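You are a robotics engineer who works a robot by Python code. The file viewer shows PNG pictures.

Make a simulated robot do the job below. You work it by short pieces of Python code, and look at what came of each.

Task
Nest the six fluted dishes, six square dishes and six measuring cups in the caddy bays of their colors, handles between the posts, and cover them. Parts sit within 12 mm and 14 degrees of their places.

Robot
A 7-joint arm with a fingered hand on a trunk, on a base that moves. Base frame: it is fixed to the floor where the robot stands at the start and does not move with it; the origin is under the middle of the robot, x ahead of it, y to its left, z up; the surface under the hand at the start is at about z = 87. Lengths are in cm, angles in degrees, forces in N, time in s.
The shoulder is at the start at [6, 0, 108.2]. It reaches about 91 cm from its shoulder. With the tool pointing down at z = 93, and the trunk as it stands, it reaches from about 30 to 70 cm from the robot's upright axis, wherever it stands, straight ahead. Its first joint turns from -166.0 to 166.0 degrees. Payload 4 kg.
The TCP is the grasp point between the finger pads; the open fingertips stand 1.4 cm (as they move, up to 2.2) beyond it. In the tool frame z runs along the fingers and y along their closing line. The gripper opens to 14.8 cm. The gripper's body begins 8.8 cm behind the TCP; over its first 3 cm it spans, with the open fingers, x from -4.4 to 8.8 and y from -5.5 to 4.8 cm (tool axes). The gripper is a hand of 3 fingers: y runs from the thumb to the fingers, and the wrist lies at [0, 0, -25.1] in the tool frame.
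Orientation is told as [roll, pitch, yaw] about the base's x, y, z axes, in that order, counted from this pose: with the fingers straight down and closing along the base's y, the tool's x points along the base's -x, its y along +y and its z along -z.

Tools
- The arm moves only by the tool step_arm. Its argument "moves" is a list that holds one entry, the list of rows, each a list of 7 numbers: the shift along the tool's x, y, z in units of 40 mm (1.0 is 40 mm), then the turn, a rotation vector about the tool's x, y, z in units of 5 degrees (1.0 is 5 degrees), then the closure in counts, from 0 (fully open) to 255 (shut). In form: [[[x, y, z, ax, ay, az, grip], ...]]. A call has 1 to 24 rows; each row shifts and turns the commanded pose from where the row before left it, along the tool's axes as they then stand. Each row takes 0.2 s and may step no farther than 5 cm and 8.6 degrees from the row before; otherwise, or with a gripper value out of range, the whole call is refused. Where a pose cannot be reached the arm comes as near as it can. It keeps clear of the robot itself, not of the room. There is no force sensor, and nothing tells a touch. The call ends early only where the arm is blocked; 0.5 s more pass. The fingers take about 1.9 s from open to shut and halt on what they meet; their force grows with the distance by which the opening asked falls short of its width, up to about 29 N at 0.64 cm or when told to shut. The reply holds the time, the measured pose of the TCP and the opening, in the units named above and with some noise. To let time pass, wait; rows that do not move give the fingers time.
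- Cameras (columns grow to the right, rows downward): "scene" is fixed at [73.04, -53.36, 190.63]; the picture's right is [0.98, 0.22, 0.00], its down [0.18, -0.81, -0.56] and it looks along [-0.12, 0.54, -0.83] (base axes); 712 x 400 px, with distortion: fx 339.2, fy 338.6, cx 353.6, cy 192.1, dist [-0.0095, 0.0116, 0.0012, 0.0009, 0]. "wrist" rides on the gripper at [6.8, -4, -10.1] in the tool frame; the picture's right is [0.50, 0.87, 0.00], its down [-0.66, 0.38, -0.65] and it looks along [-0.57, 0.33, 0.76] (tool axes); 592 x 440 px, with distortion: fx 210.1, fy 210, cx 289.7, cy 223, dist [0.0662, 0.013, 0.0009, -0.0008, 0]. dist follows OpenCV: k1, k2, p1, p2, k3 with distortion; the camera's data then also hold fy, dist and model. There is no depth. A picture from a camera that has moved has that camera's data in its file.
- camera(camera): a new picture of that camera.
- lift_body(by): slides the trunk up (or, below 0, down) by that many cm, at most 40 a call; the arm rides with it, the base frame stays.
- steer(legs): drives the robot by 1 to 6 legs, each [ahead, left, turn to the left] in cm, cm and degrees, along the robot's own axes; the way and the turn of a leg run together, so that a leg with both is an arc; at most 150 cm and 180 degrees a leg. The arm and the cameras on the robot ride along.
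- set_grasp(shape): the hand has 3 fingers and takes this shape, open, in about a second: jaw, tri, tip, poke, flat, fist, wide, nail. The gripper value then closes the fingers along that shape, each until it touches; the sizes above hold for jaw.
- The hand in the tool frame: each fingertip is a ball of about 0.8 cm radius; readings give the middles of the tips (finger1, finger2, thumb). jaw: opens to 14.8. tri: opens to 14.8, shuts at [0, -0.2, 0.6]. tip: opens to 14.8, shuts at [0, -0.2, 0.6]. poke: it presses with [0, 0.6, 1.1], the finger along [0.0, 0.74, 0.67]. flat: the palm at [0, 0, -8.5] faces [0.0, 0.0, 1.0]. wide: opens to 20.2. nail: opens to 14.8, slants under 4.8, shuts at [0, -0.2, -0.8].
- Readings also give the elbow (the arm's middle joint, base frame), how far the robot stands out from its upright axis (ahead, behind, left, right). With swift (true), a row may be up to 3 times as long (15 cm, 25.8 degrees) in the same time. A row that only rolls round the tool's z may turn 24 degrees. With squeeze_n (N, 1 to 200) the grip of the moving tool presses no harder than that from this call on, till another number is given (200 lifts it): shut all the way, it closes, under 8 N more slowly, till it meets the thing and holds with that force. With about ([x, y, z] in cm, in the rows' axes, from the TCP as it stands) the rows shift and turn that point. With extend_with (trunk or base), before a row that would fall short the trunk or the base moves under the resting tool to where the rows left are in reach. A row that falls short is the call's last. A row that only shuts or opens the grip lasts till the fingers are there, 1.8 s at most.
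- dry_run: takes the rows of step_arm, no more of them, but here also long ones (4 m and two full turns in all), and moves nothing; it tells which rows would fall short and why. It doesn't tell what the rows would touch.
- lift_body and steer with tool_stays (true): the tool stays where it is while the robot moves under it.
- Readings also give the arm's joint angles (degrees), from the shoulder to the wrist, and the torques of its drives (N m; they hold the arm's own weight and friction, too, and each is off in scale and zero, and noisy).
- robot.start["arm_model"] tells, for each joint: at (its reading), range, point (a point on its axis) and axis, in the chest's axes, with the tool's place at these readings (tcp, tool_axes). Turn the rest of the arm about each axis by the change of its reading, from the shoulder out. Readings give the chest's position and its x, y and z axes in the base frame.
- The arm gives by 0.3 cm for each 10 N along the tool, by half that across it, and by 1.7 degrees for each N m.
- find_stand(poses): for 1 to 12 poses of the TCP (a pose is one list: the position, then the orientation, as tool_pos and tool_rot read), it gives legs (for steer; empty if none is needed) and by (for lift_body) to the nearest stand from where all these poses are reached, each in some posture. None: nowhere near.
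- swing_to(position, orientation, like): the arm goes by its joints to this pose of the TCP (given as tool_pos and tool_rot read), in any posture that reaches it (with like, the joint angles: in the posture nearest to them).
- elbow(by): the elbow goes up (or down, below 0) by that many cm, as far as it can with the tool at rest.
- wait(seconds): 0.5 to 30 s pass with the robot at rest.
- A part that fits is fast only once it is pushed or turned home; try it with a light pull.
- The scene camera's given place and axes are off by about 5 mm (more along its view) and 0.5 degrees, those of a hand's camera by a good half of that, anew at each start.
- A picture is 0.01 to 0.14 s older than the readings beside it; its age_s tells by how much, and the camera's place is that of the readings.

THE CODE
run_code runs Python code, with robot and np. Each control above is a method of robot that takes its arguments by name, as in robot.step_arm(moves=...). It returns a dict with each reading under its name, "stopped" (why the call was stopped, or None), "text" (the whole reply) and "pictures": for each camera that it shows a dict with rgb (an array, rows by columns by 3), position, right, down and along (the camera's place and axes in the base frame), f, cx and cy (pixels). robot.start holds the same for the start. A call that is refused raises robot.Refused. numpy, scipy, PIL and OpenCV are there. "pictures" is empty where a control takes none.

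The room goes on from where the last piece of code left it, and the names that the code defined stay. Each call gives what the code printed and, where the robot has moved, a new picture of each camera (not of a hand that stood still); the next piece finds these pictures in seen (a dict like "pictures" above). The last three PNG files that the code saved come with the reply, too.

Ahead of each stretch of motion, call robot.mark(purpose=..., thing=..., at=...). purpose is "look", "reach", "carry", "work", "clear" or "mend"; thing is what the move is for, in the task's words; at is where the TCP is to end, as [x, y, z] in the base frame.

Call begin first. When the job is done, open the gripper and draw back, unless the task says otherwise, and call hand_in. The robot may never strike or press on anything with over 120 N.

Request:
begin()

```text
The code runs in /workdir/runs/start0.
time_s: 0.0
tool_pos: [35.33, -3.97, 119.16]
tool_rot: [0.0, 0.0, 0.0]
grip_width: 14.8
shape: jaw
fingertips: [[7.1, 4.09, 0.68], [-7.08, 4.07, 0.61], [0.09, -8.24, 0.6]]
joint angles: [-67.3, -24.2, -53.0, 103.4, -19.1, 91.7, -73.7]
joint torques: [0.12, 1.33, 2.47, -5.71, 0.11, 0.05, 0.04]
elbow: [4.01, -11.98, 139.8]
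trunk travel left (down, up): [-51.7, 7.3]
robot x, y, heading: [0.1, 0.32, 0.2]
stands out: [43.7, 28.5, 33.8, 26.1]
chest position: [-0.02, -0.01, 108.18]
chest axes: [[1.0, 0.0, 0.0], [0.0, 1.0, 0.0], [0.0, 0.0, 1.0]]
at 0 s; pictures: scene, wrist
```

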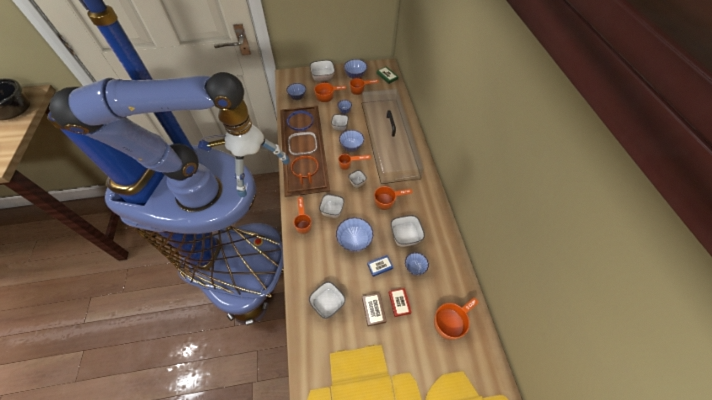

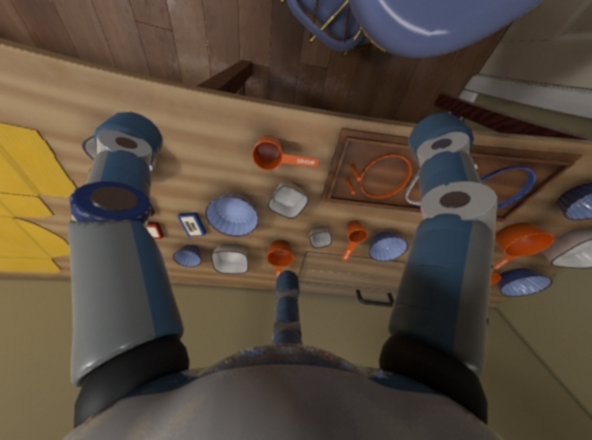

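```python
import cv2, os, time
from PIL import Image
print(os.getcwd())
s=robot.start
for k,v in s.items():
    if k!='pictures': print(k, v)
for k,p in s['pictures'].items():
    print(k,{a:(b if a!='rgb' else b.shape) for a,b in p.items()})
im=s['pictures']['scene']['rgb']
def crop(im,x0,y0,x1,y1,sc,name):
    c=im[y0:y1,x0:x1]
    c=cv2.resize(c,None,fx=sc,fy=sc,interpolation=cv2.INTER_CUBIC)
    Image.fromarray(c).save(name)
crop(im,265,45,445,215,6,'a.png')
crop(im,265,180,505,360,5,'b.png')
crop(s['pictures']['wrist']['rgb'],0,80,592,340,3,'c.png')
```

```text
/workdir/runs/start0
stopped None
text time_s: 0.0
tool_pos: [35.33, -3.97, 119.16]
tool_rot: [0.0, 0.0, 0.0]
grip_width: 14.8
shape: jaw
fingertips: [[7.1, 4.09, 0.68], [-7.08, 4.07, 0.61], [0.09, -8.24, 0.6]]
joint angles: [-67.3, -24.2, -53.0, 103.4, -19.1, 91.7, -73.7]
joint torques: [0.12, 1.33, 2.47, -5.71, 0.11, 0.05, 0.04]
elbow: [4.01, -11.98, 139.8]
trunk travel left (down, up): [-51.7, 7.3]
robot x, y, heading: [0.1, 0.32, 0.2]
stands out: [43.7, 28.5, 33.8, 26.1]
chest position: [-0.02, -0.01, 108.18]
chest axes: [[1.0, 0.0, 0.0], [0.0, 1.0, 0.0], [0.0, 0.0, 1.0]]
time_s 0.0
tool_pos [35.33, -3.97, 119.16]
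tool_rot [0.0, 0.0, 0.0]
grip_width 14.8
shape jaw
fingertips [[7.1, 4.09, 0.68], [-7.08, 4.07, 0.61], [0.09, -8.24, 0.6]]
joint angles [-67.3, -24.2, -53.0, 103.4, -19.1, 91.7, -73.7]
joint torques [0.12, 1.33, 2.47, -5.71, 0.11, 0.05, 0.04]
elbow [4.01, -11.98, 139.8]
trunk travel left (down, up) [-51.7, 7.3]
robot x, y, heading [0.1, 0.32, 0.2]
stands out [43.7, 28.5, 33.8, 26.1]
chest position [-0.02, -0.01, 108.18]
chest axes [[1.0, 0.0, 0.0], [0.0, 1.0, 0.0], [0.0, 0.0, 1.0]]
arm_model {'at': [-67.35, -24.25, -53.01, 103.36, -19.15, 91.69, -73.69], 'range': [[-164.0, 164.0], [-84.0, 118.0], [-147.0, 147.0], [2.0, 147.0], [-164.0, 164.0], [-115.0, 115.0], [-172.0, 172.0]], 'point': [[6.0, 0.0, -16.17], [6.0, 0.0, 0.02], [4.4, -3.83, 9.23], [4.14, -12.04, 31.61], [14.31, -10.31, 35.37], [35.4, -4.13, 36.02], [35.4, -4.13, 29.02]], 'axis': [[0.0, 0.0, -1.0], [-0.9229, 0.3851, 0.0], [-0.1581, -0.379, 0.9118], [-0.2748, 0.9038, 0.328], [0.9593, 0.2809, 0.0296], [-0.281, 0.9597, 0.0002], [0.0, 0.0002, -1.0]], 'slides': [False, False, False, False, False, False, False], 'tcp': [35.4, -4.12, 10.95], 'tool_axes': [[-1.0, -0.0002, 0.0], [-0.0002, 1.0, 0.0002], [0.0, 0.0002, -1.0]]}
scene {'position': array([ 73.04, -53.36, 190.63]), 'right': array([0.9764, 0.2158, 0.    ]), 'down': array([ 0.1791, -0.8104, -0.5578]), 'along': array([-0.1204,  0.5446, -0.83  ]), 'f': 339.2, 'cx': 353.6, 'cy': 192.1, 'fy': 338.6, 'dist': array([-0.0095,  0.0116,  0.0012,  0.0009,  0.    ]), 'model': 'radial', 'age_s': 0.089, 'rgb': (400, 712, 3)}
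wrist {'position': array([ 28.6 ,  -8.06, 129.27]), 'right': array([-0.5003,  0.8658,  0.0018]), 'down': array([0.6548, 0.377 , 0.6551]), 'along': array([ 0.5665,  0.3289, -0.7556]), 'f': 210.1, 'cx': 289.7, 'cy': 223.0, 'fy': 210.0, 'dist': array([ 0.0662,  0.013 ,  0.0009, -0.0008,  0.    ]), 'model': 'radial', 'age_s': 0.096, 'rgb': (440, 592, 3)}
at 0 s; pictures: a.png, b.png, c.png
```

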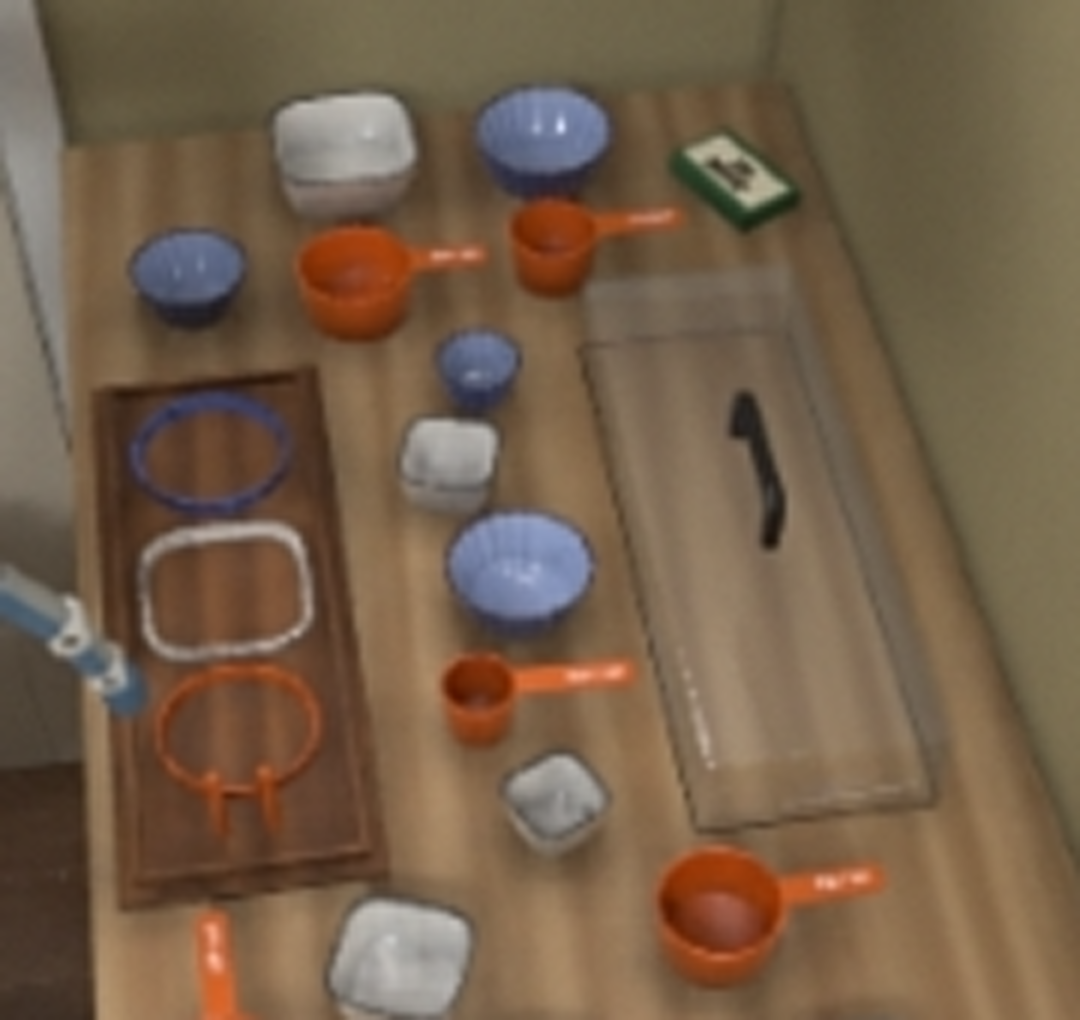

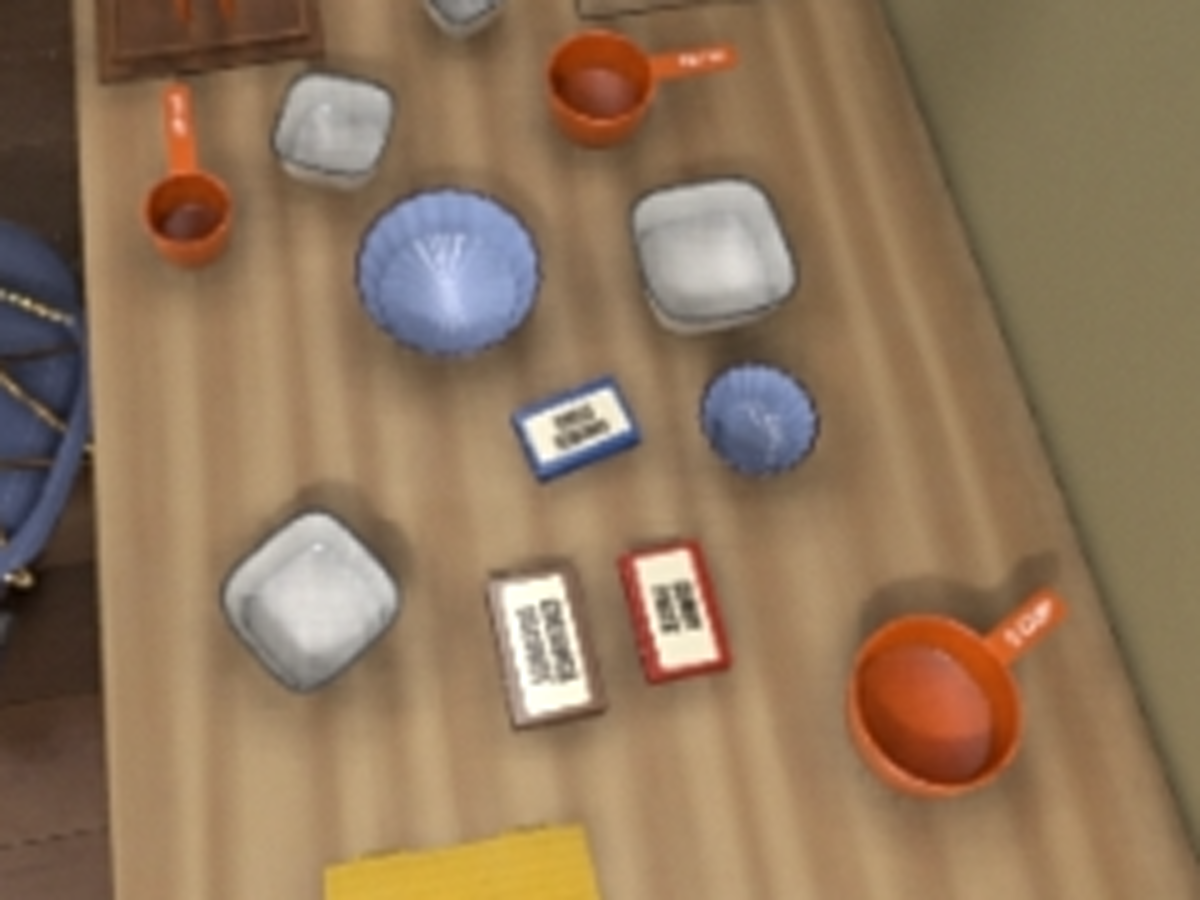

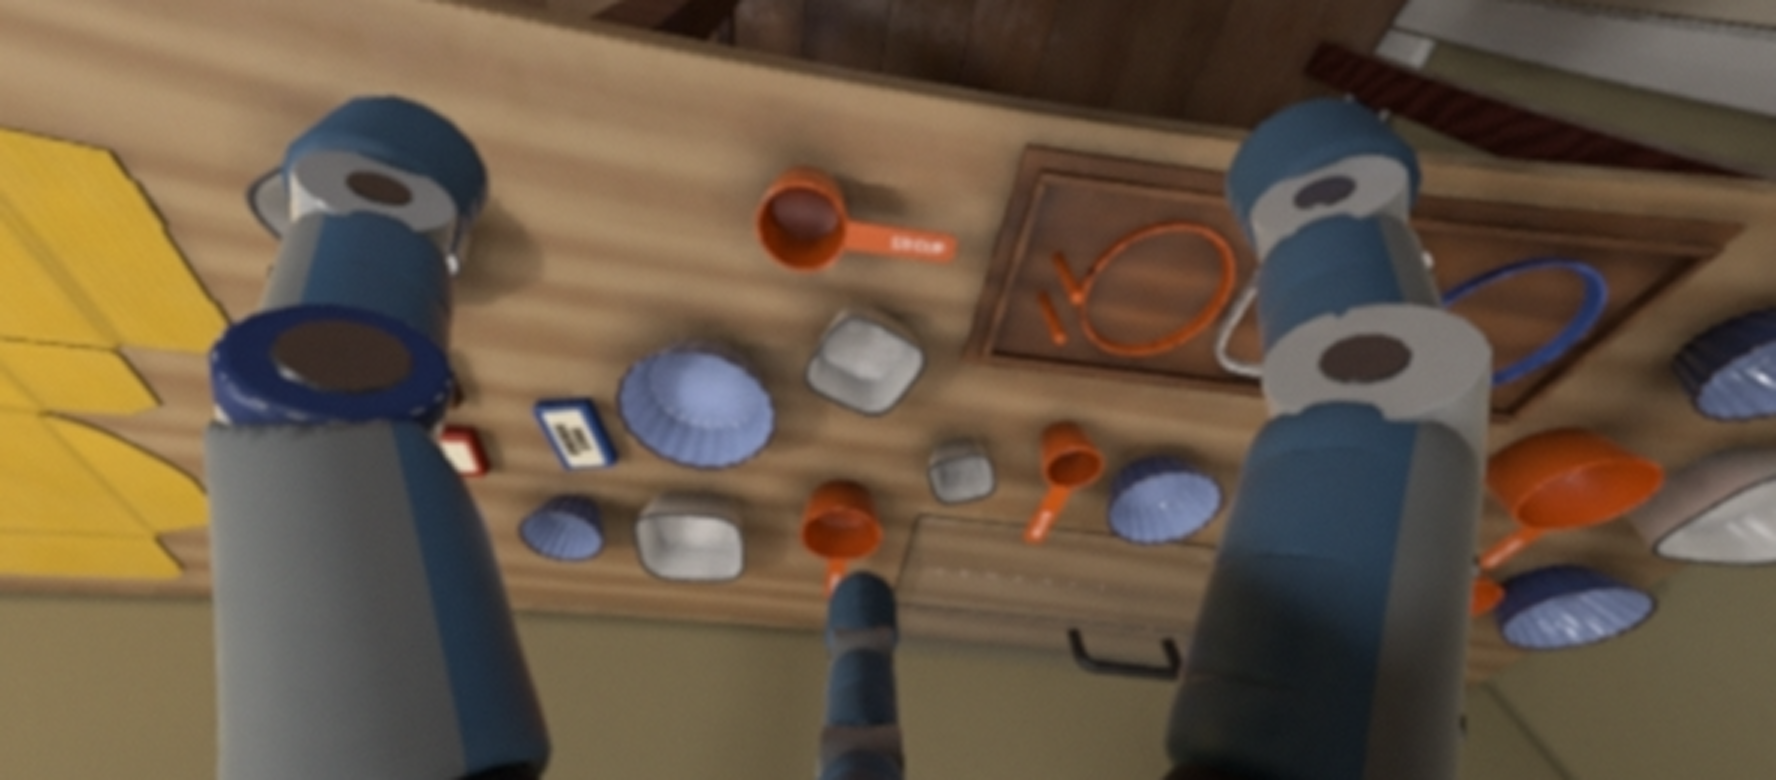

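```python
def avgpic(cam,n=8):
    ps=[]
    for i in range(n):
        r=robot.camera(camera=cam)
        ps.append(r['pictures'][cam])
    p=dict(ps[-1])
    st=np.stack([q['rgb'].astype(np.float32) for q in ps])
    p['rgbf']=st.mean(0)
    p['rgb']=np.clip(p['rgbf']+.5,0,255).astype(np.uint8)
    p['std']=st.std(0).mean()
    for k in ['position','right','down','along']:
        p[k]=np.mean([q[k] for q in ps],0)
    p['r']={k:v for k,v in r.items() if k not in('pictures','text')}
    return p
S0=avgpic('scene',16); W0=avgpic('wrist',16)
print(S0['std'],W0['std'],W0['r'])
def KD(p):
    return np.array([[p['f'],0,p['cx']],[0,p['fy'],p['cy']],[0,0,1.]]),np.array(p['dist'],float)
def Rc(p):
    R=np.stack([p['right'],p['down'],p['along']],1)
    u,_,vt=np.linalg.svd(R); return u@vt
def proj(p,X):
    X=np.atleast_2d(np.array(X,float)); K,D=KD(p)
    c=(X-p['position'])@Rc(p)
    x=c[:,0]/c[:,2]; y=c[:,1]/c[:,2]; r2=x*x+y*y
    k=1+D[0]*r2+D[1]*r2**2+D[4]*r2**3
    xd=x*k+2*D[2]*x*y+D[3]*(r2+2*x*x); yd=y*k+D[2]*(r2+2*y*y)+2*D[3]*x*y
    return np.stack([K[0,0]*xd+K[0,2],K[1,1]*yd+K[1,2]],1)
def ray(p,uv):
    uv=np.atleast_2d(np.array(uv,float)); K,D=KD(p)
    n=cv2.undistortPointsIter(uv.reshape(-1,1,2),K,D,None,None,(3,100,1e-9)).reshape(-1,2)
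    d=np.c_[n,np.ones(len(n))]@Rc(p).T
    return d/np.linalg.norm(d,axis=1,keepdims=True)
def bp(p,uv,z):
    d=ray(p,uv); t=(z-p['position'][2])/d[:,2]
    return p['position']+d*t[:,None]
def tri(ps,uvs):
    A=np.zeros((3,3));b=np.zeros(3);L=[]
    for p,uv in zip(ps,uvs):
        d=ray(p,uv)[0];M=np.eye(3)-np.outer(d,d);A+=M;b+=M@p['position'];L.append((M,p['position']))
    X=np.linalg.solve(A,b)
    return X,[float(np.linalg.norm(M@(X-o))) for M,o in L]
def ortho(p,x0,x1,y0,y1,z,res=0.1,name=None,grid=5):
    # image: right=+x, up=+y
    xs=np.arange(x0,x1,res); ys=np.arange(y1,y0,-res)
    XX,YY=np.meshgrid(xs,ys)
    uv=proj(p,np.c_[XX.ravel(),YY.ravel(),np.full(XX.size,z)]).astype(np.float32)
    im=cv2.remap(p['rgb'],uv[:,0].reshape(XX.shape),uv[:,1].reshape(XX.shape),cv2.INTER_CUBIC)
    if grid:
        for x in np.arange(np.ceil(x0/grid)*grid,x1,grid):
            u=int(round((x-x0)/res)); cv2.putText(im,'%g'%x,(u+2,12),0,0.4,(255,255,255),1)
            for y in np.arange(np.ceil(y0/grid)*grid,y1,grid):
                v=int(round((y1-y)/res)); cv2.drawMarker(im,(u,v),(0,255,0),cv2.MARKER_CROSS,5,1)
        for y in np.arange(np.ceil(y0/grid)*grid,y1,grid):
            v=int(round((y1-y)/res)); cv2.putText(im,'%g'%y,(2,v-2),0,0.4,(255,255,255),1)
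    if name: Image.fromarray(im).save(name)
    return im
ortho(S0,20,100,-60,100,87,0.125,'a.png')
ortho(W0,20,100,-60,100,87,0.125,'b.png')
crop(S0['rgb'],265,45,445,215,7,'c.png')
```

```text
0.8126979 4.876535 {'stopped': None, 'taken': ''}
at 0 s; pictures: a.png, b.png, c.png
```

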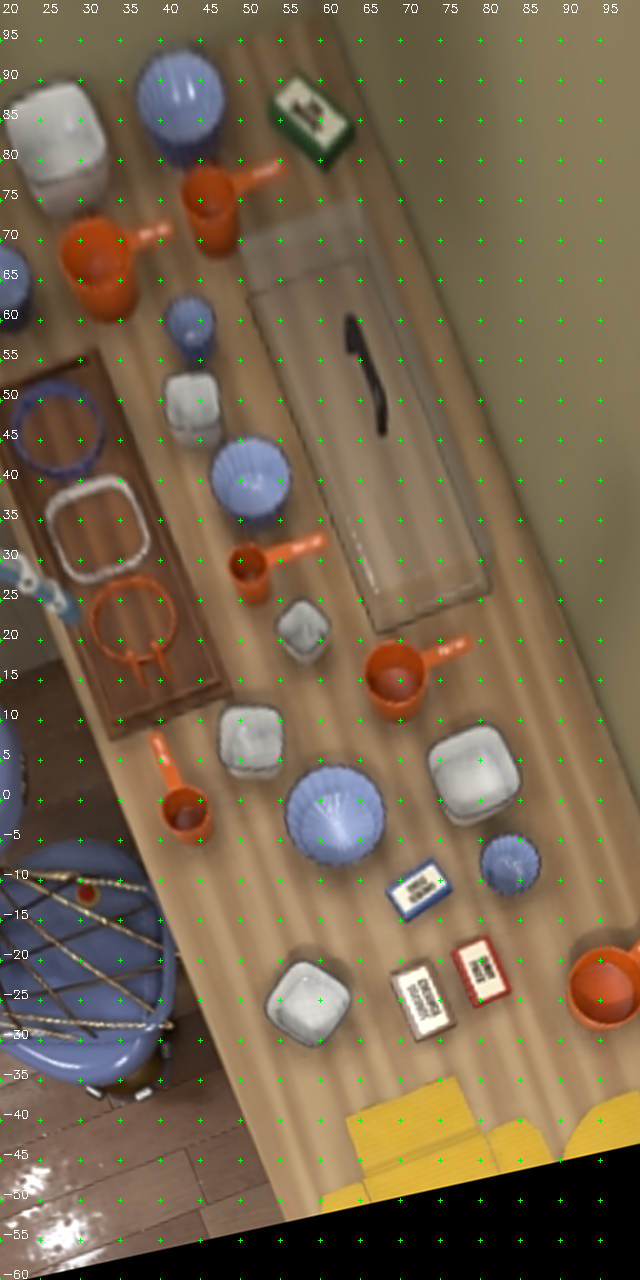

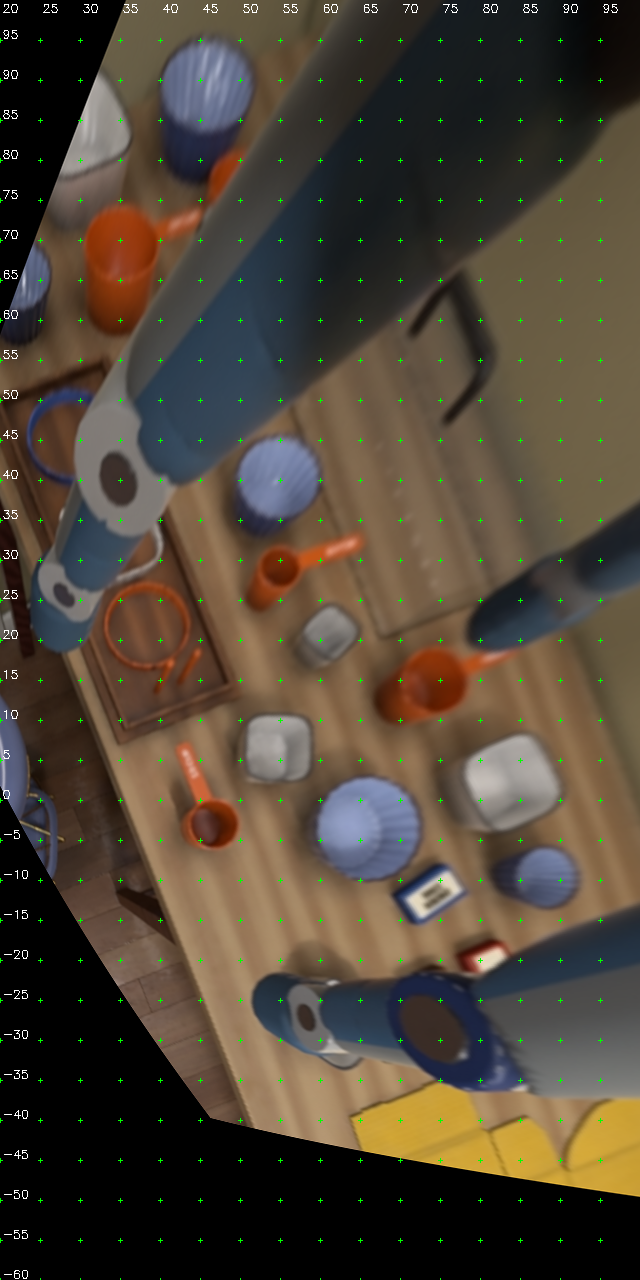

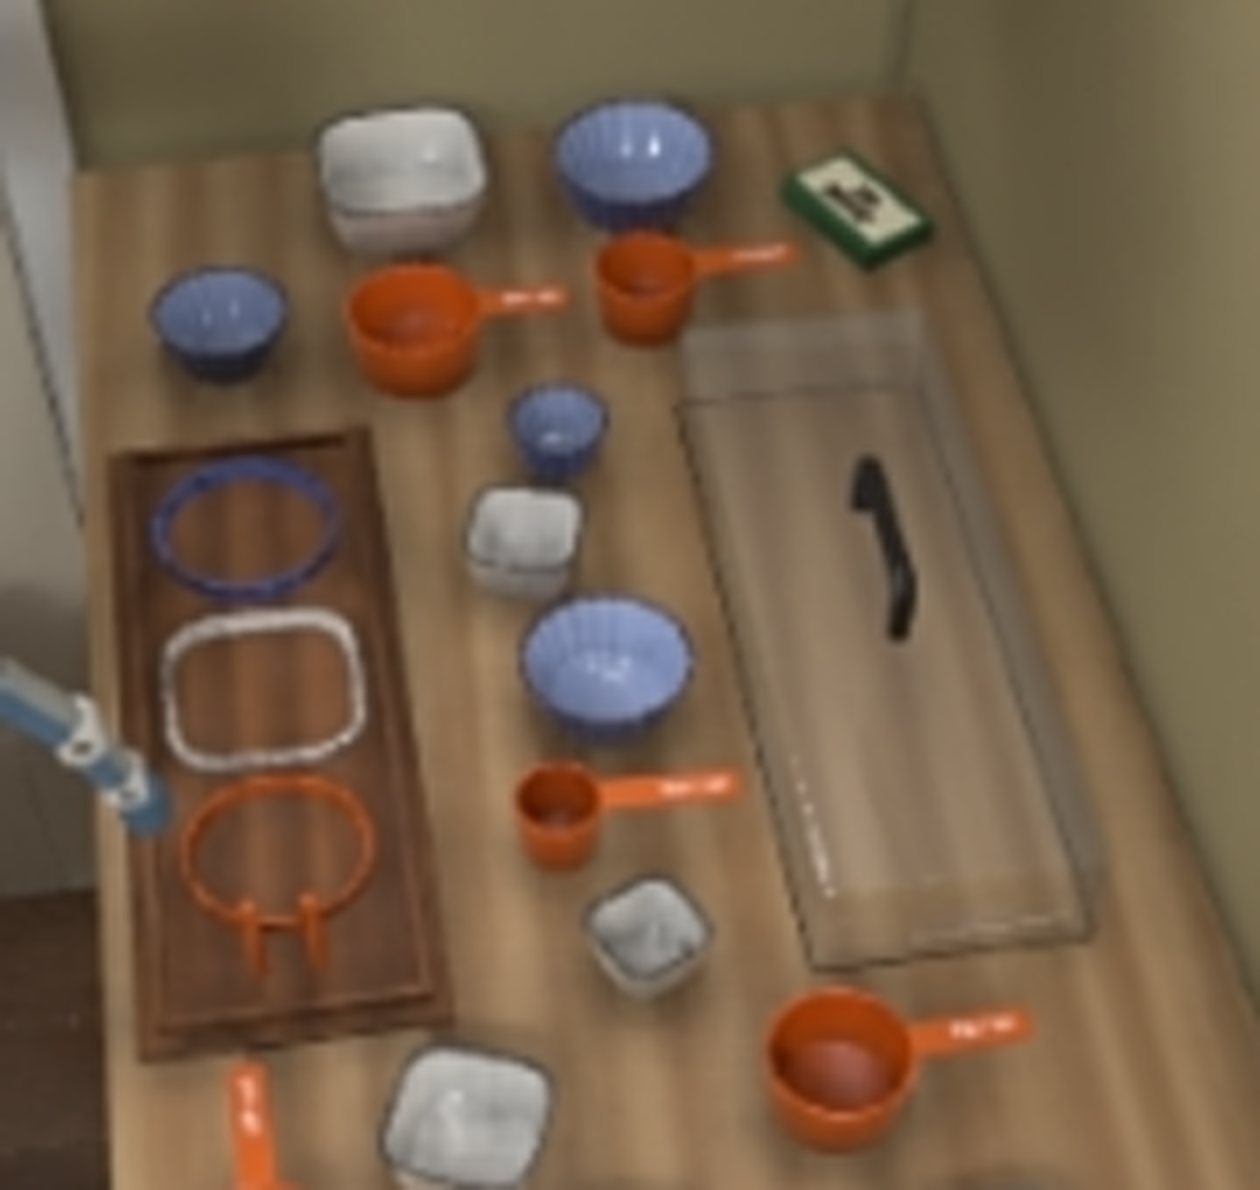

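```python
def cropg(im,x0,y0,x1,y1,sc,name=None,g=10,pts=None,curves=None,gain=1.0):
    x0,y0=max(0,int(x0)),max(0,int(y0)); x1=min(im.shape[1],int(x1)); y1=min(im.shape[0],int(y1))
    c=cv2.resize(im[y0:y1,x0:x1],None,fx=sc,fy=sc,interpolation=cv2.INTER_CUBIC)
    c=np.clip(c.astype(np.float32)*gain,0,255).astype(np.uint8).copy()
    T=lambda u,v:((u-x0+.5)*sc-.5,(v-y0+.5)*sc-.5)
    if g:
        for u in range((x0+g-1)//g*g,x1,g):
            a=int(round(T(u,0)[0])); cv2.line(c,(a,0),(a,6),(255,255,0),1); cv2.putText(c,str(u),(a-10,18),0,0.35,(255,255,0),1)
            for v in range((y0+g-1)//g*g,y1,g):
                b=int(round(T(0,v)[1])); cv2.circle(c,(a,b),1,(0,255,0),-1)
        for v in range((y0+g-1)//g*g,y1,g):
            b=int(round(T(0,v)[1])); cv2.putText(c,str(v),(1,b+4),0,0.35,(255,255,0),1)
    for q in (pts if pts is not None else []):
        a,b=T(*q); cv2.drawMarker(c,(int(round(a)),int(round(b))),(255,0,255),cv2.MARKER_CROSS,7,1)
    for cv_ in (curves or []):
        q=np.array([T(*w) for w in cv_]); q=np.clip(q,-5000,5000)
        cv2.polylines(c,[np.round(q*16).astype(np.int32)],False,(0,255,255),1,cv2.LINE_AA,4)
    if name: Image.fromarray(c).save(name)
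    return c
cropg(S0['rgb'],40,0,300,330,4,'a.png',g=20)
cropg(W0['rgb'],230,0,592,240,4,'b.png',g=20,gain=1.3)
cropg(S0['rgb'],270,95,345,205,11,'c.png',g=10)
```

```text
at 0 s; pictures: a.png, b.png, c.png
```

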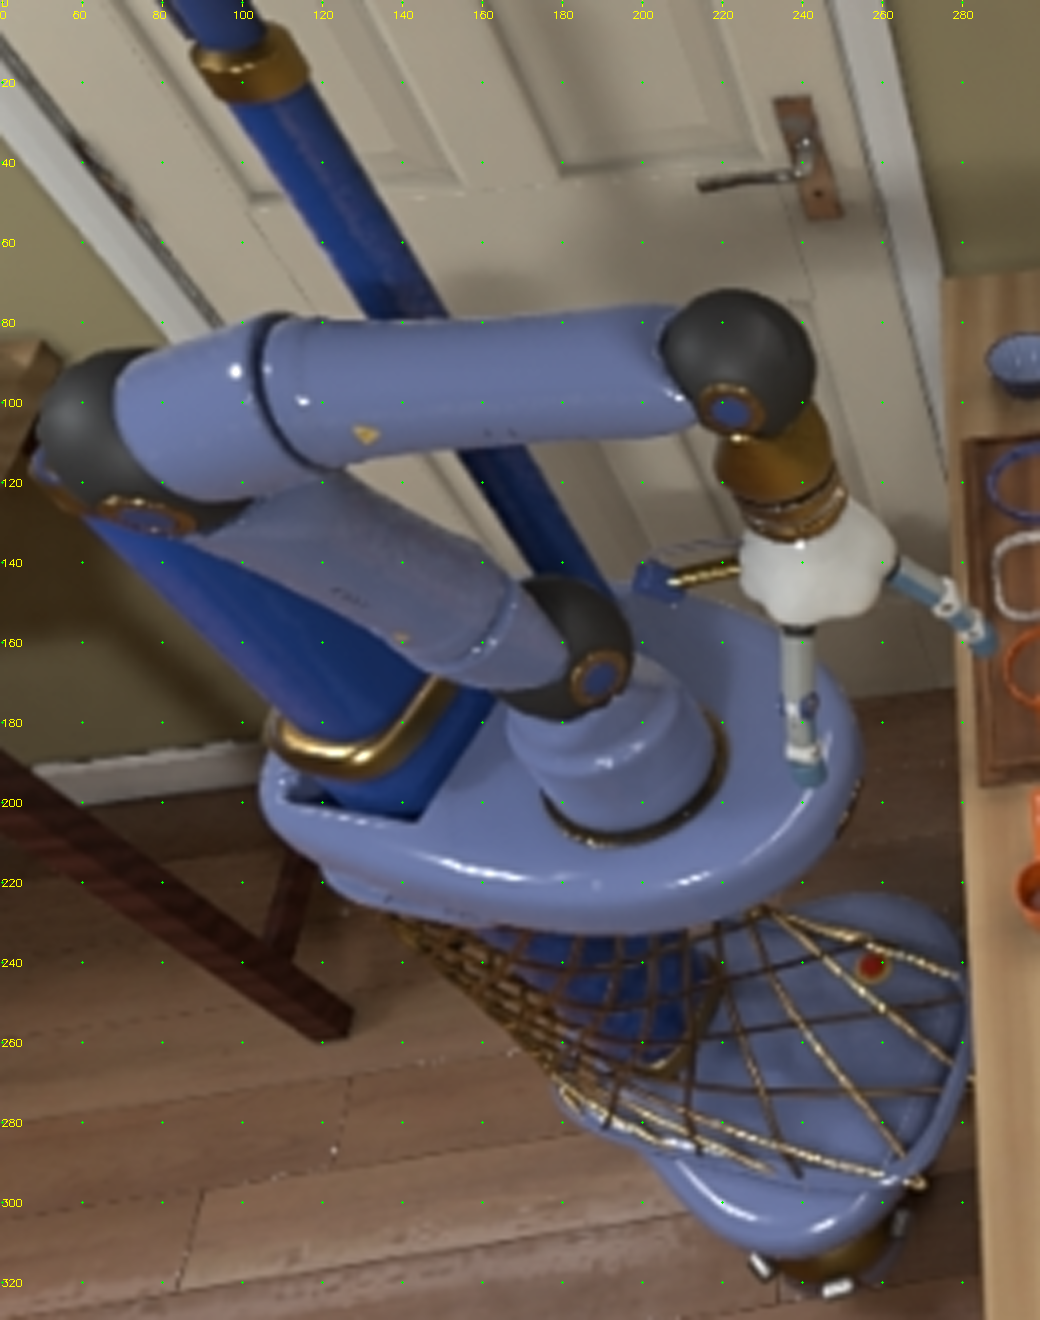

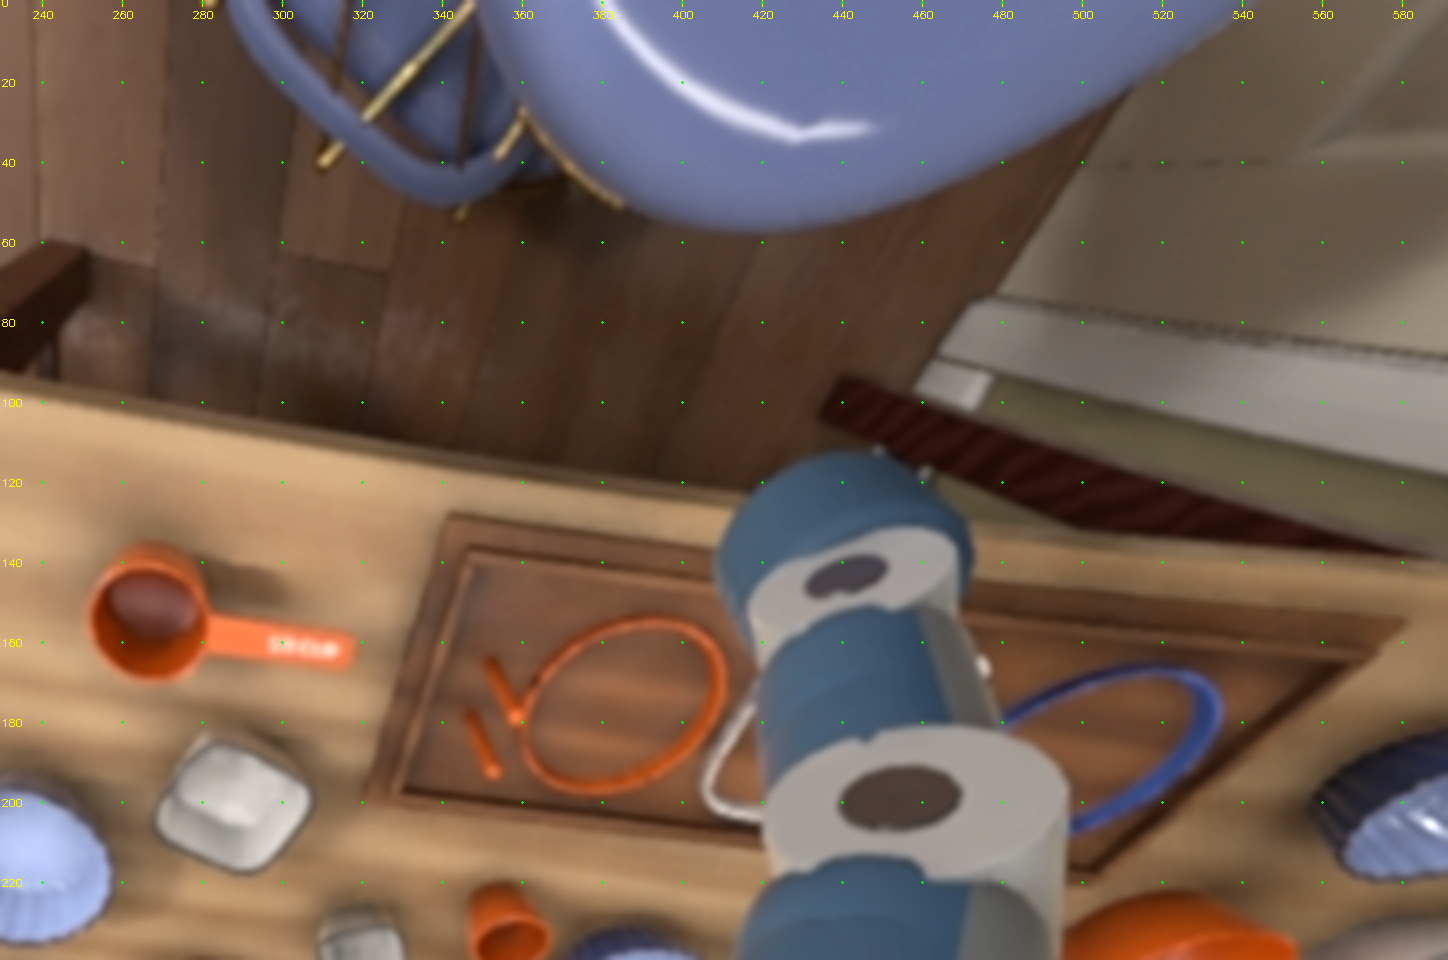

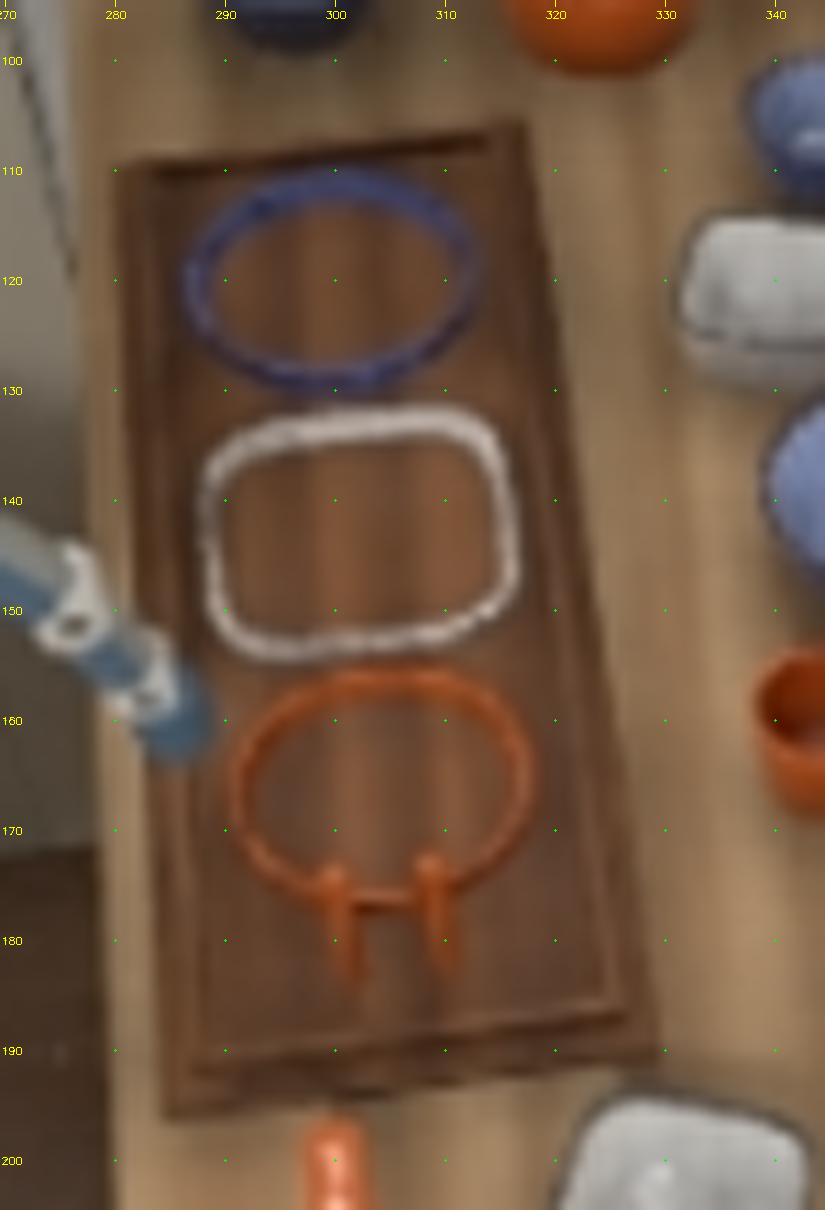

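```python
TH=np.radians(21)
def uv_(X,th=None):
    th=TH if th is None else th
    X=np.array(X,float); o=X.copy()
    o[...,0]=X[...,0]*np.cos(th)+X[...,1]*np.sin(th); o[...,1]=-X[...,0]*np.sin(th)+X[...,1]*np.cos(th); return o
def xy_(U): return uv_(U,-TH)
np.set_printoptions(precision=2,suppress=True,linewidth=160)
F={'post1top':((299.8,174.0),(358.2,178.7)),'post2top':((308.5,173.0),(352.3,192.2)),
'post1b':((301.4,183.3),(351.5,164.3)),'post2b':((310,182.3),(346.8,177.5)),
'c1':((284.5,196.3),(341.5,127.5)),'c2':((329.5,191.3),(319.5,199.5)),'c3':((280,109.3),(581,154)),
'wire':((270,295.5),(310,40.5)),'wire2':((283,269),(344.5,53)),
}
for k,(a,b) in F.items():
    X,e=tri([S0,W0],[a,b]); print(k,X,uv_(X),np.round(e,2))
# table edge
for p,pts in [(S0,[(275.5,70),(279,200),(285.5,328),(289,398)]),(W0,[(230,93),(400,121),(590,138)])]:
    print(uv_(bp(p,pts,87)))
print('back',uv_(bp(S0,[(396,59),(523,398)],87)))
for z in (120,130,140,150,160): print('cab',z,uv_(bp(S0,[(508,0),(711,270)],z)).ravel())
for z in (80,85,88,92): print('plat',z,bp(S0,[(255,187),(245,212),(200,232),(150,228),(105,196),(205,146),(225,150)],z)[:,:2].ravel(), '\n   W',bp(W0,[(350,5),(362,30),(385,50),(420,57),(480,38),(530,5)],z)[:,:2].ravel())
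print('legs',uv_(bp(W0,[(251,62),(438,97)],0)), 'door floor',uv_(bp(W0,[(480,72),(512,22)],0)),uv_(bp(S0,[(250,175),(278,172)],0)))
print('other table leg',uv_(bp(S0,[(125,258)],0)),uv_(bp(S0,[(55,90),(50,85),(0,185)],87)))
cropg(S0['rgb'],300,200,520,400,5,'a.png',g=10)
cropg(W0['rgb'],0,110,300,310,5,'b.png',g=10)
```

```text
post1top [38.97 12.59 94.94] [40.9  -2.21 94.94] [0.23 0.23]
post2top [41.79 13.77 94.74] [43.95 -2.12 94.74] [0.26 0.26]
post1b [38.86 12.46 89.45] [40.74 -2.29 89.45] [0.22 0.22]
post2b [41.7  13.78 89.1 ] [43.87 -2.08 89.1 ] [0.23 0.23]
c1 [34.47  6.23 88.92] [34.41 -6.54 88.92] [0.04 0.04]
c2 [49.54 12.25 88.24] [50.63 -6.32 88.24] [0.03 0.03]
c3 [17.72 49.29 87.64] [34.2  39.66 87.64] [0.68 0.68]
wire [23.4  -5.52 18.18] [ 19.87 -13.53  18.18] [6.64 6.64]
wire2 [19.98 12.57  4.49] [23.16  4.57  4.49] [4.9 4.9]
[[ 32.39  69.65  87.  ]
 [ 32.13  -6.51  87.  ]
 [ 32.79 -51.22  87.  ]
 [ 33.02 -68.83  87.  ]]
[[ 32.69 -26.54  87.  ]
 [ 32.39   4.14  87.  ]
 [ 31.8   37.79  87.  ]]
back [[ 92.38  69.47  87.  ]
 [ 93.49 -77.8   87.  ]]
cab 120 [132.27  55.11 120.   129.45 -60.49 120.  ]
cab 130 [120.49  36.55 130.   118.07 -62.69 130.  ]
cab 140 [108.71  17.99 140.   106.69 -64.88 140.  ]
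cab 150 [ 96.93  -0.57 150.    95.3  -67.07 150.  ]
cab 160 [ 85.15 -19.14 160.    83.92 -69.27 160.  ]
plat 80 [ 18.18  13.18  18.8    1.5    6.03  -9.98 -12.76 -12.44 -37.68  -3.47 -11.21  28.93  -1.73  28.66] 
   W [21.54 -1.08 22.57  2.51 22.43  7.78 20.25 13.91 14.48 20.43  9.61 23.03]
plat 85 [ 20.66  10.17  21.25  -0.98   9.06 -11.95  -8.88 -14.29 -32.67  -5.72  -7.4   25.21   1.65  24.96] 
   W [22.26 -1.78 23.18  1.44 23.06  6.18 21.09 11.68 15.91 17.54 11.54 19.88]
plat 88 [ 22.15   8.37  22.72  -2.46  10.87 -13.12  -6.55 -15.4  -29.67  -7.08  -5.12  22.98   3.68  22.73] 
   W [22.69 -2.21 23.55  0.8  23.44  5.21 21.6  10.35 16.77 15.8  12.7  17.98]
plat 92 [ 24.13   5.96  24.68  -4.45  13.3  -14.69  -3.45 -16.88 -25.67  -8.88  -2.07  20.01   6.38  19.77] 
   W [23.26 -2.78 24.04 -0.06 23.94  3.92 22.28  8.56 17.92 13.49 14.24 15.46]
legs [[ 36.8  -34.13   0.  ]
 [ 37.3   62.27   0.  ]] door floor [[26.28 74.65  0.  ]
 [10.93 73.89  0.  ]] [[-1.71 75.86  0.  ]
 [17.83 75.58  0.  ]]
other table leg [[-74.81  24.01   0.  ]] [[-68.97  70.06  87.  ]
 [-72.44  74.16  87.  ]
 [-70.7   15.85  87.  ]]
at 0 s; pictures: a.png, b.png
```

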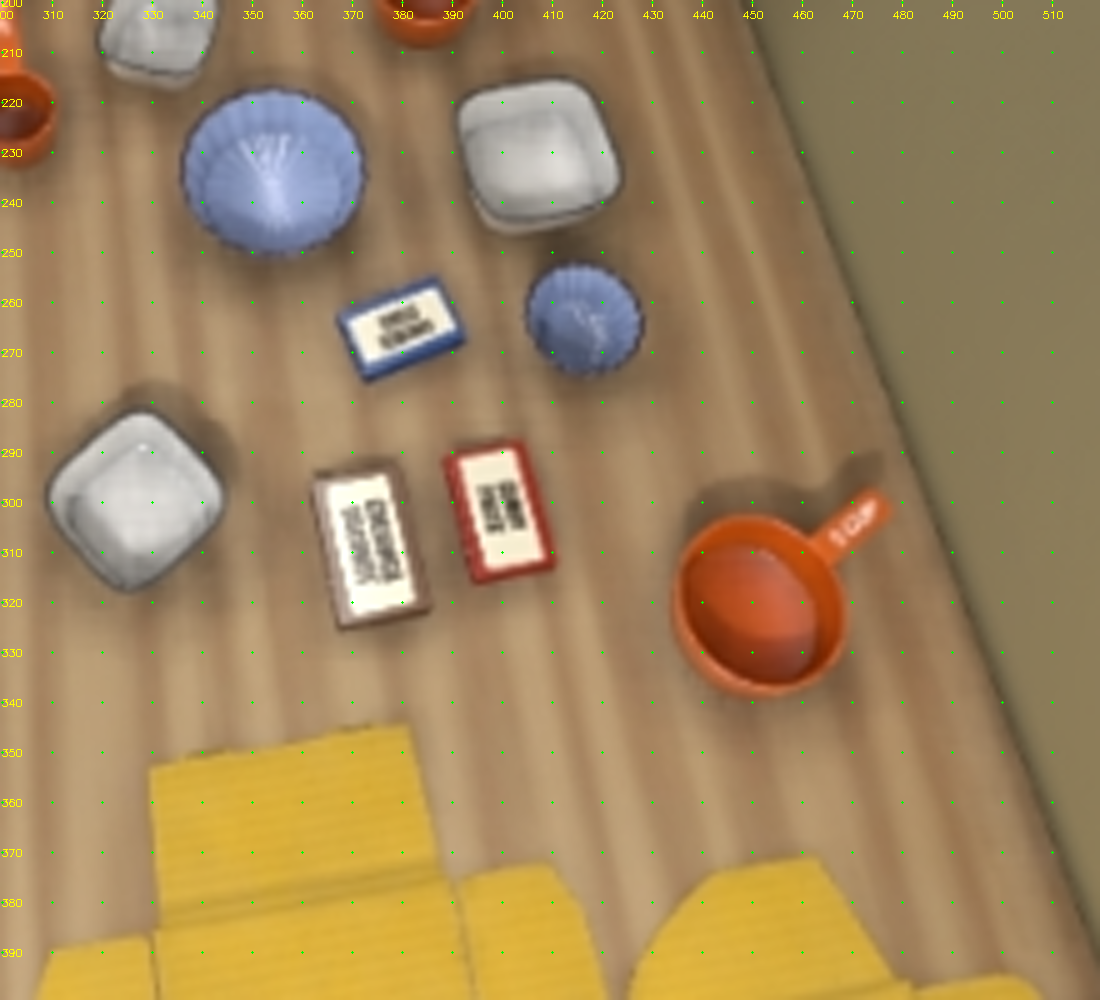

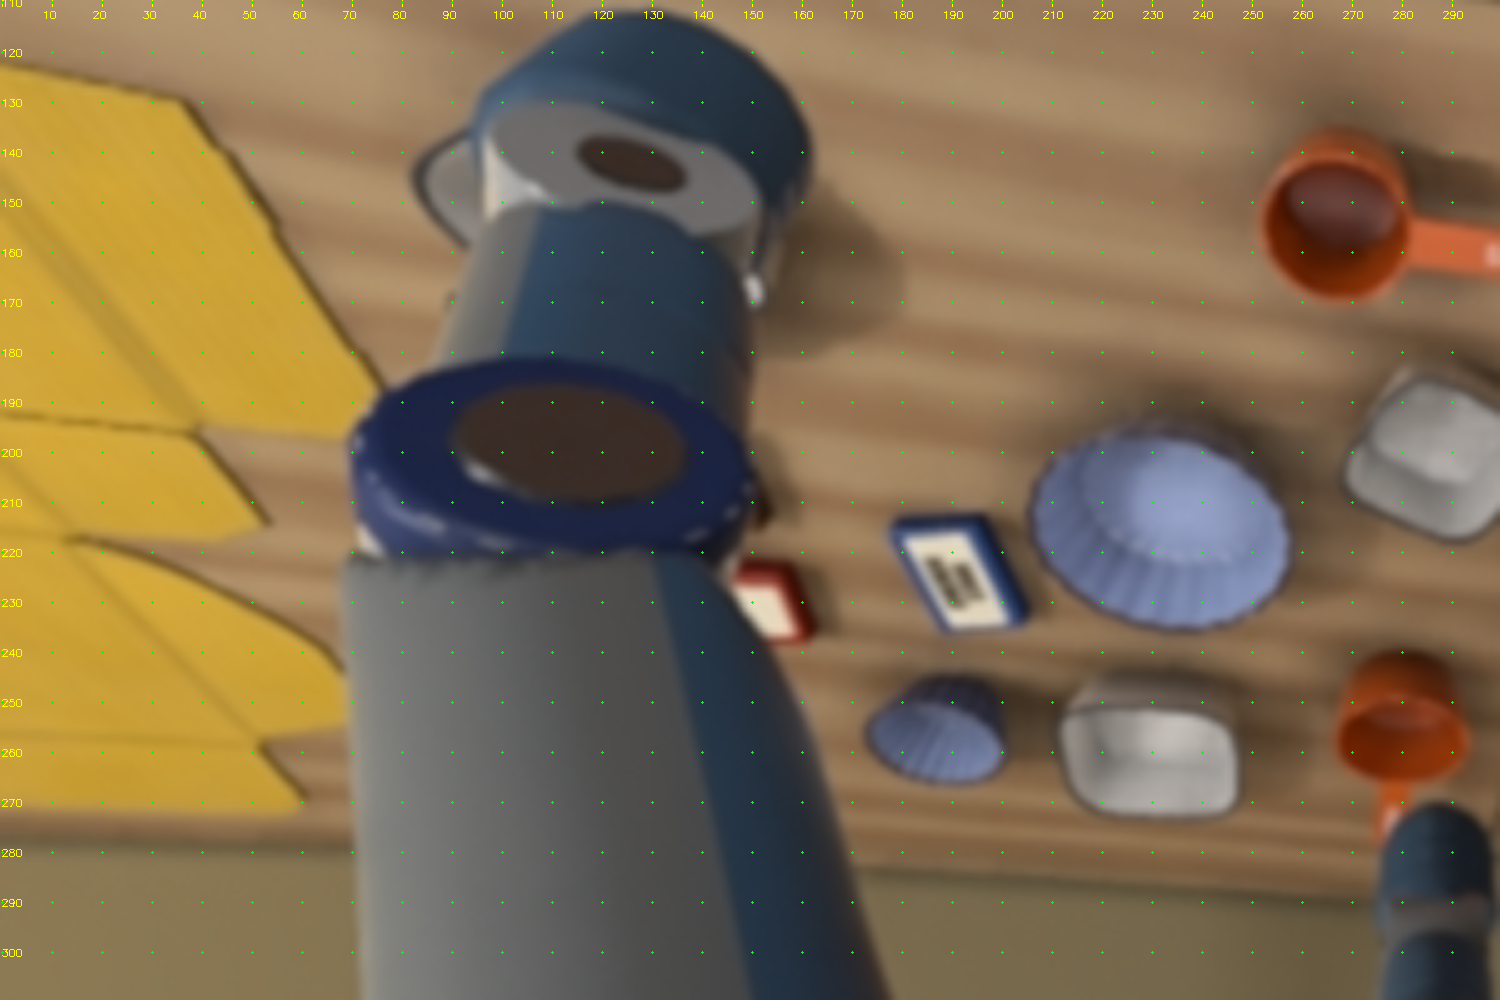

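```python
from scipy.optimize import least_squares
from scipy.spatial import ConvexHull
from scipy.spatial.transform import Rotation as Rot
from scipy.ndimage import map_coordinates
init={'F1':((354.3,233.5),(231.7,216),5.8),'F2':((355.4,67.1),(525.7,284),5.2),'F3':((351.7,139.3),(388.3,248.3),4.7),'F4':((296.4,90),None,4.1),
'F5':((416.5,263.3),(186.5,258),3.5),'F6':((344.7,105.3),None,2.9),
'S1':((322.6,67.9),None,5.2),'S2':((407.5,229.5),(229.5,262),4.7),'S3':((326.7,299.5),None,4.1),'S4':((331,204.5),(288.5,201.5),3.6),'S5':((340,120.7),None,3.0),'S6':((357.6,177.4),(320.5,239),2.5),
'C1':((451.5,320.5),None,4.6),'C2':((324,88.6),(528,245),4.1),'C3':((385,194.3),(280,257.5),3.7),'C4':((357.1,82.9),None,3.2),'C5':((302.5,220.5),(266.5,155.5),2.8),'C6':((344.7,158.9),(357.5,235),2.3)}
for k,(a,b,r) in init.items():
    if b:
        X,e=tri([S0,W0],[a,b]); print(k,X,uv_(X),np.round(e,2))
    else: print(k,bp(S0,a,92)[0])
F={'cloth1':((329.3,352.8),(36.5,129.5)),'cloth2':((410,372.3),(54,214.3)),'cloth3':((463,371),(75,251)),'cloth4':((392,375),(39,196)),
'tea1':((387,255.3),(204,234.5)),'tea2':((367,262.8),(197,212.6)),'teac':((379.8,264.9),(190.8,226))}
for k,(a,b) in F.items():
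    X,e=tri([S0,W0],[a,b]); print(k,X,np.round(e,2))
```

```text
F1 [62.29 -4.04 90.98] [ 56.7  -26.09  90.98] [0.16 0.16]
F2 [43.88 83.22 89.55] [70.79 61.97 89.55] [0.36 0.36]
F3 [52.36 36.75 90.37] [62.05 15.54 90.37] [0.23 0.23]
F4 [22.39 58.95 92.  ]
F5 [83.41 -9.59 90.4 ] [ 74.43 -38.85  90.4 ] [0.08 0.08]
F6 [45.45 53.92 92.  ]
S1 [29.5  76.53 92.  ]
S2 [79.11  1.35 90.65] [ 74.34 -27.09  90.65] [0.16 0.16]
S3 [ 59.21 -26.87  92.  ]
S4 [52.05  5.3  90.9 ] [ 50.49 -13.71  90.9 ] [0.04 0.04]
S5 [45.7  44.56 92.  ]
S6 [58.55 18.8  90.48] [61.4  -3.44 90.48] [0.19 0.19]
C1 [ 94.74 -24.97  92.  ]
C2 [34.22 62.51 91.36] [54.35 46.1  91.36] [0.54 0.54]
C3 [69.58 12.84 91.37] [ 69.56 -12.95  91.37] [0.34 0.34]
C4 [47.5  69.41 92.  ]
C5 [44.59 -3.55 92.04] [ 40.36 -19.3   92.04] [0.14 0.14]
C6 [52.14 25.53 91.29] [57.82  5.15 91.29] [0.28 0.28]
cloth1 [ 63.24 -39.53  87.24] [0.25 0.25]
cloth2 [ 85.74 -39.5   86.87] [0.13 0.13]
cloth3 [ 99.68 -36.25  86.55] [0.16 0.16]
cloth4 [ 80.99 -41.31  86.9 ] [0. 0.]
tea1 [74.03 -8.03 88.51] [0.01 0.01]
tea2 [ 68.21 -11.58  87.72] [0.03 0.03]
teac [ 72.37 -11.75  88.71] [0.07 0.07]
at 0 s; pictures: none, as the robot has not moved
```

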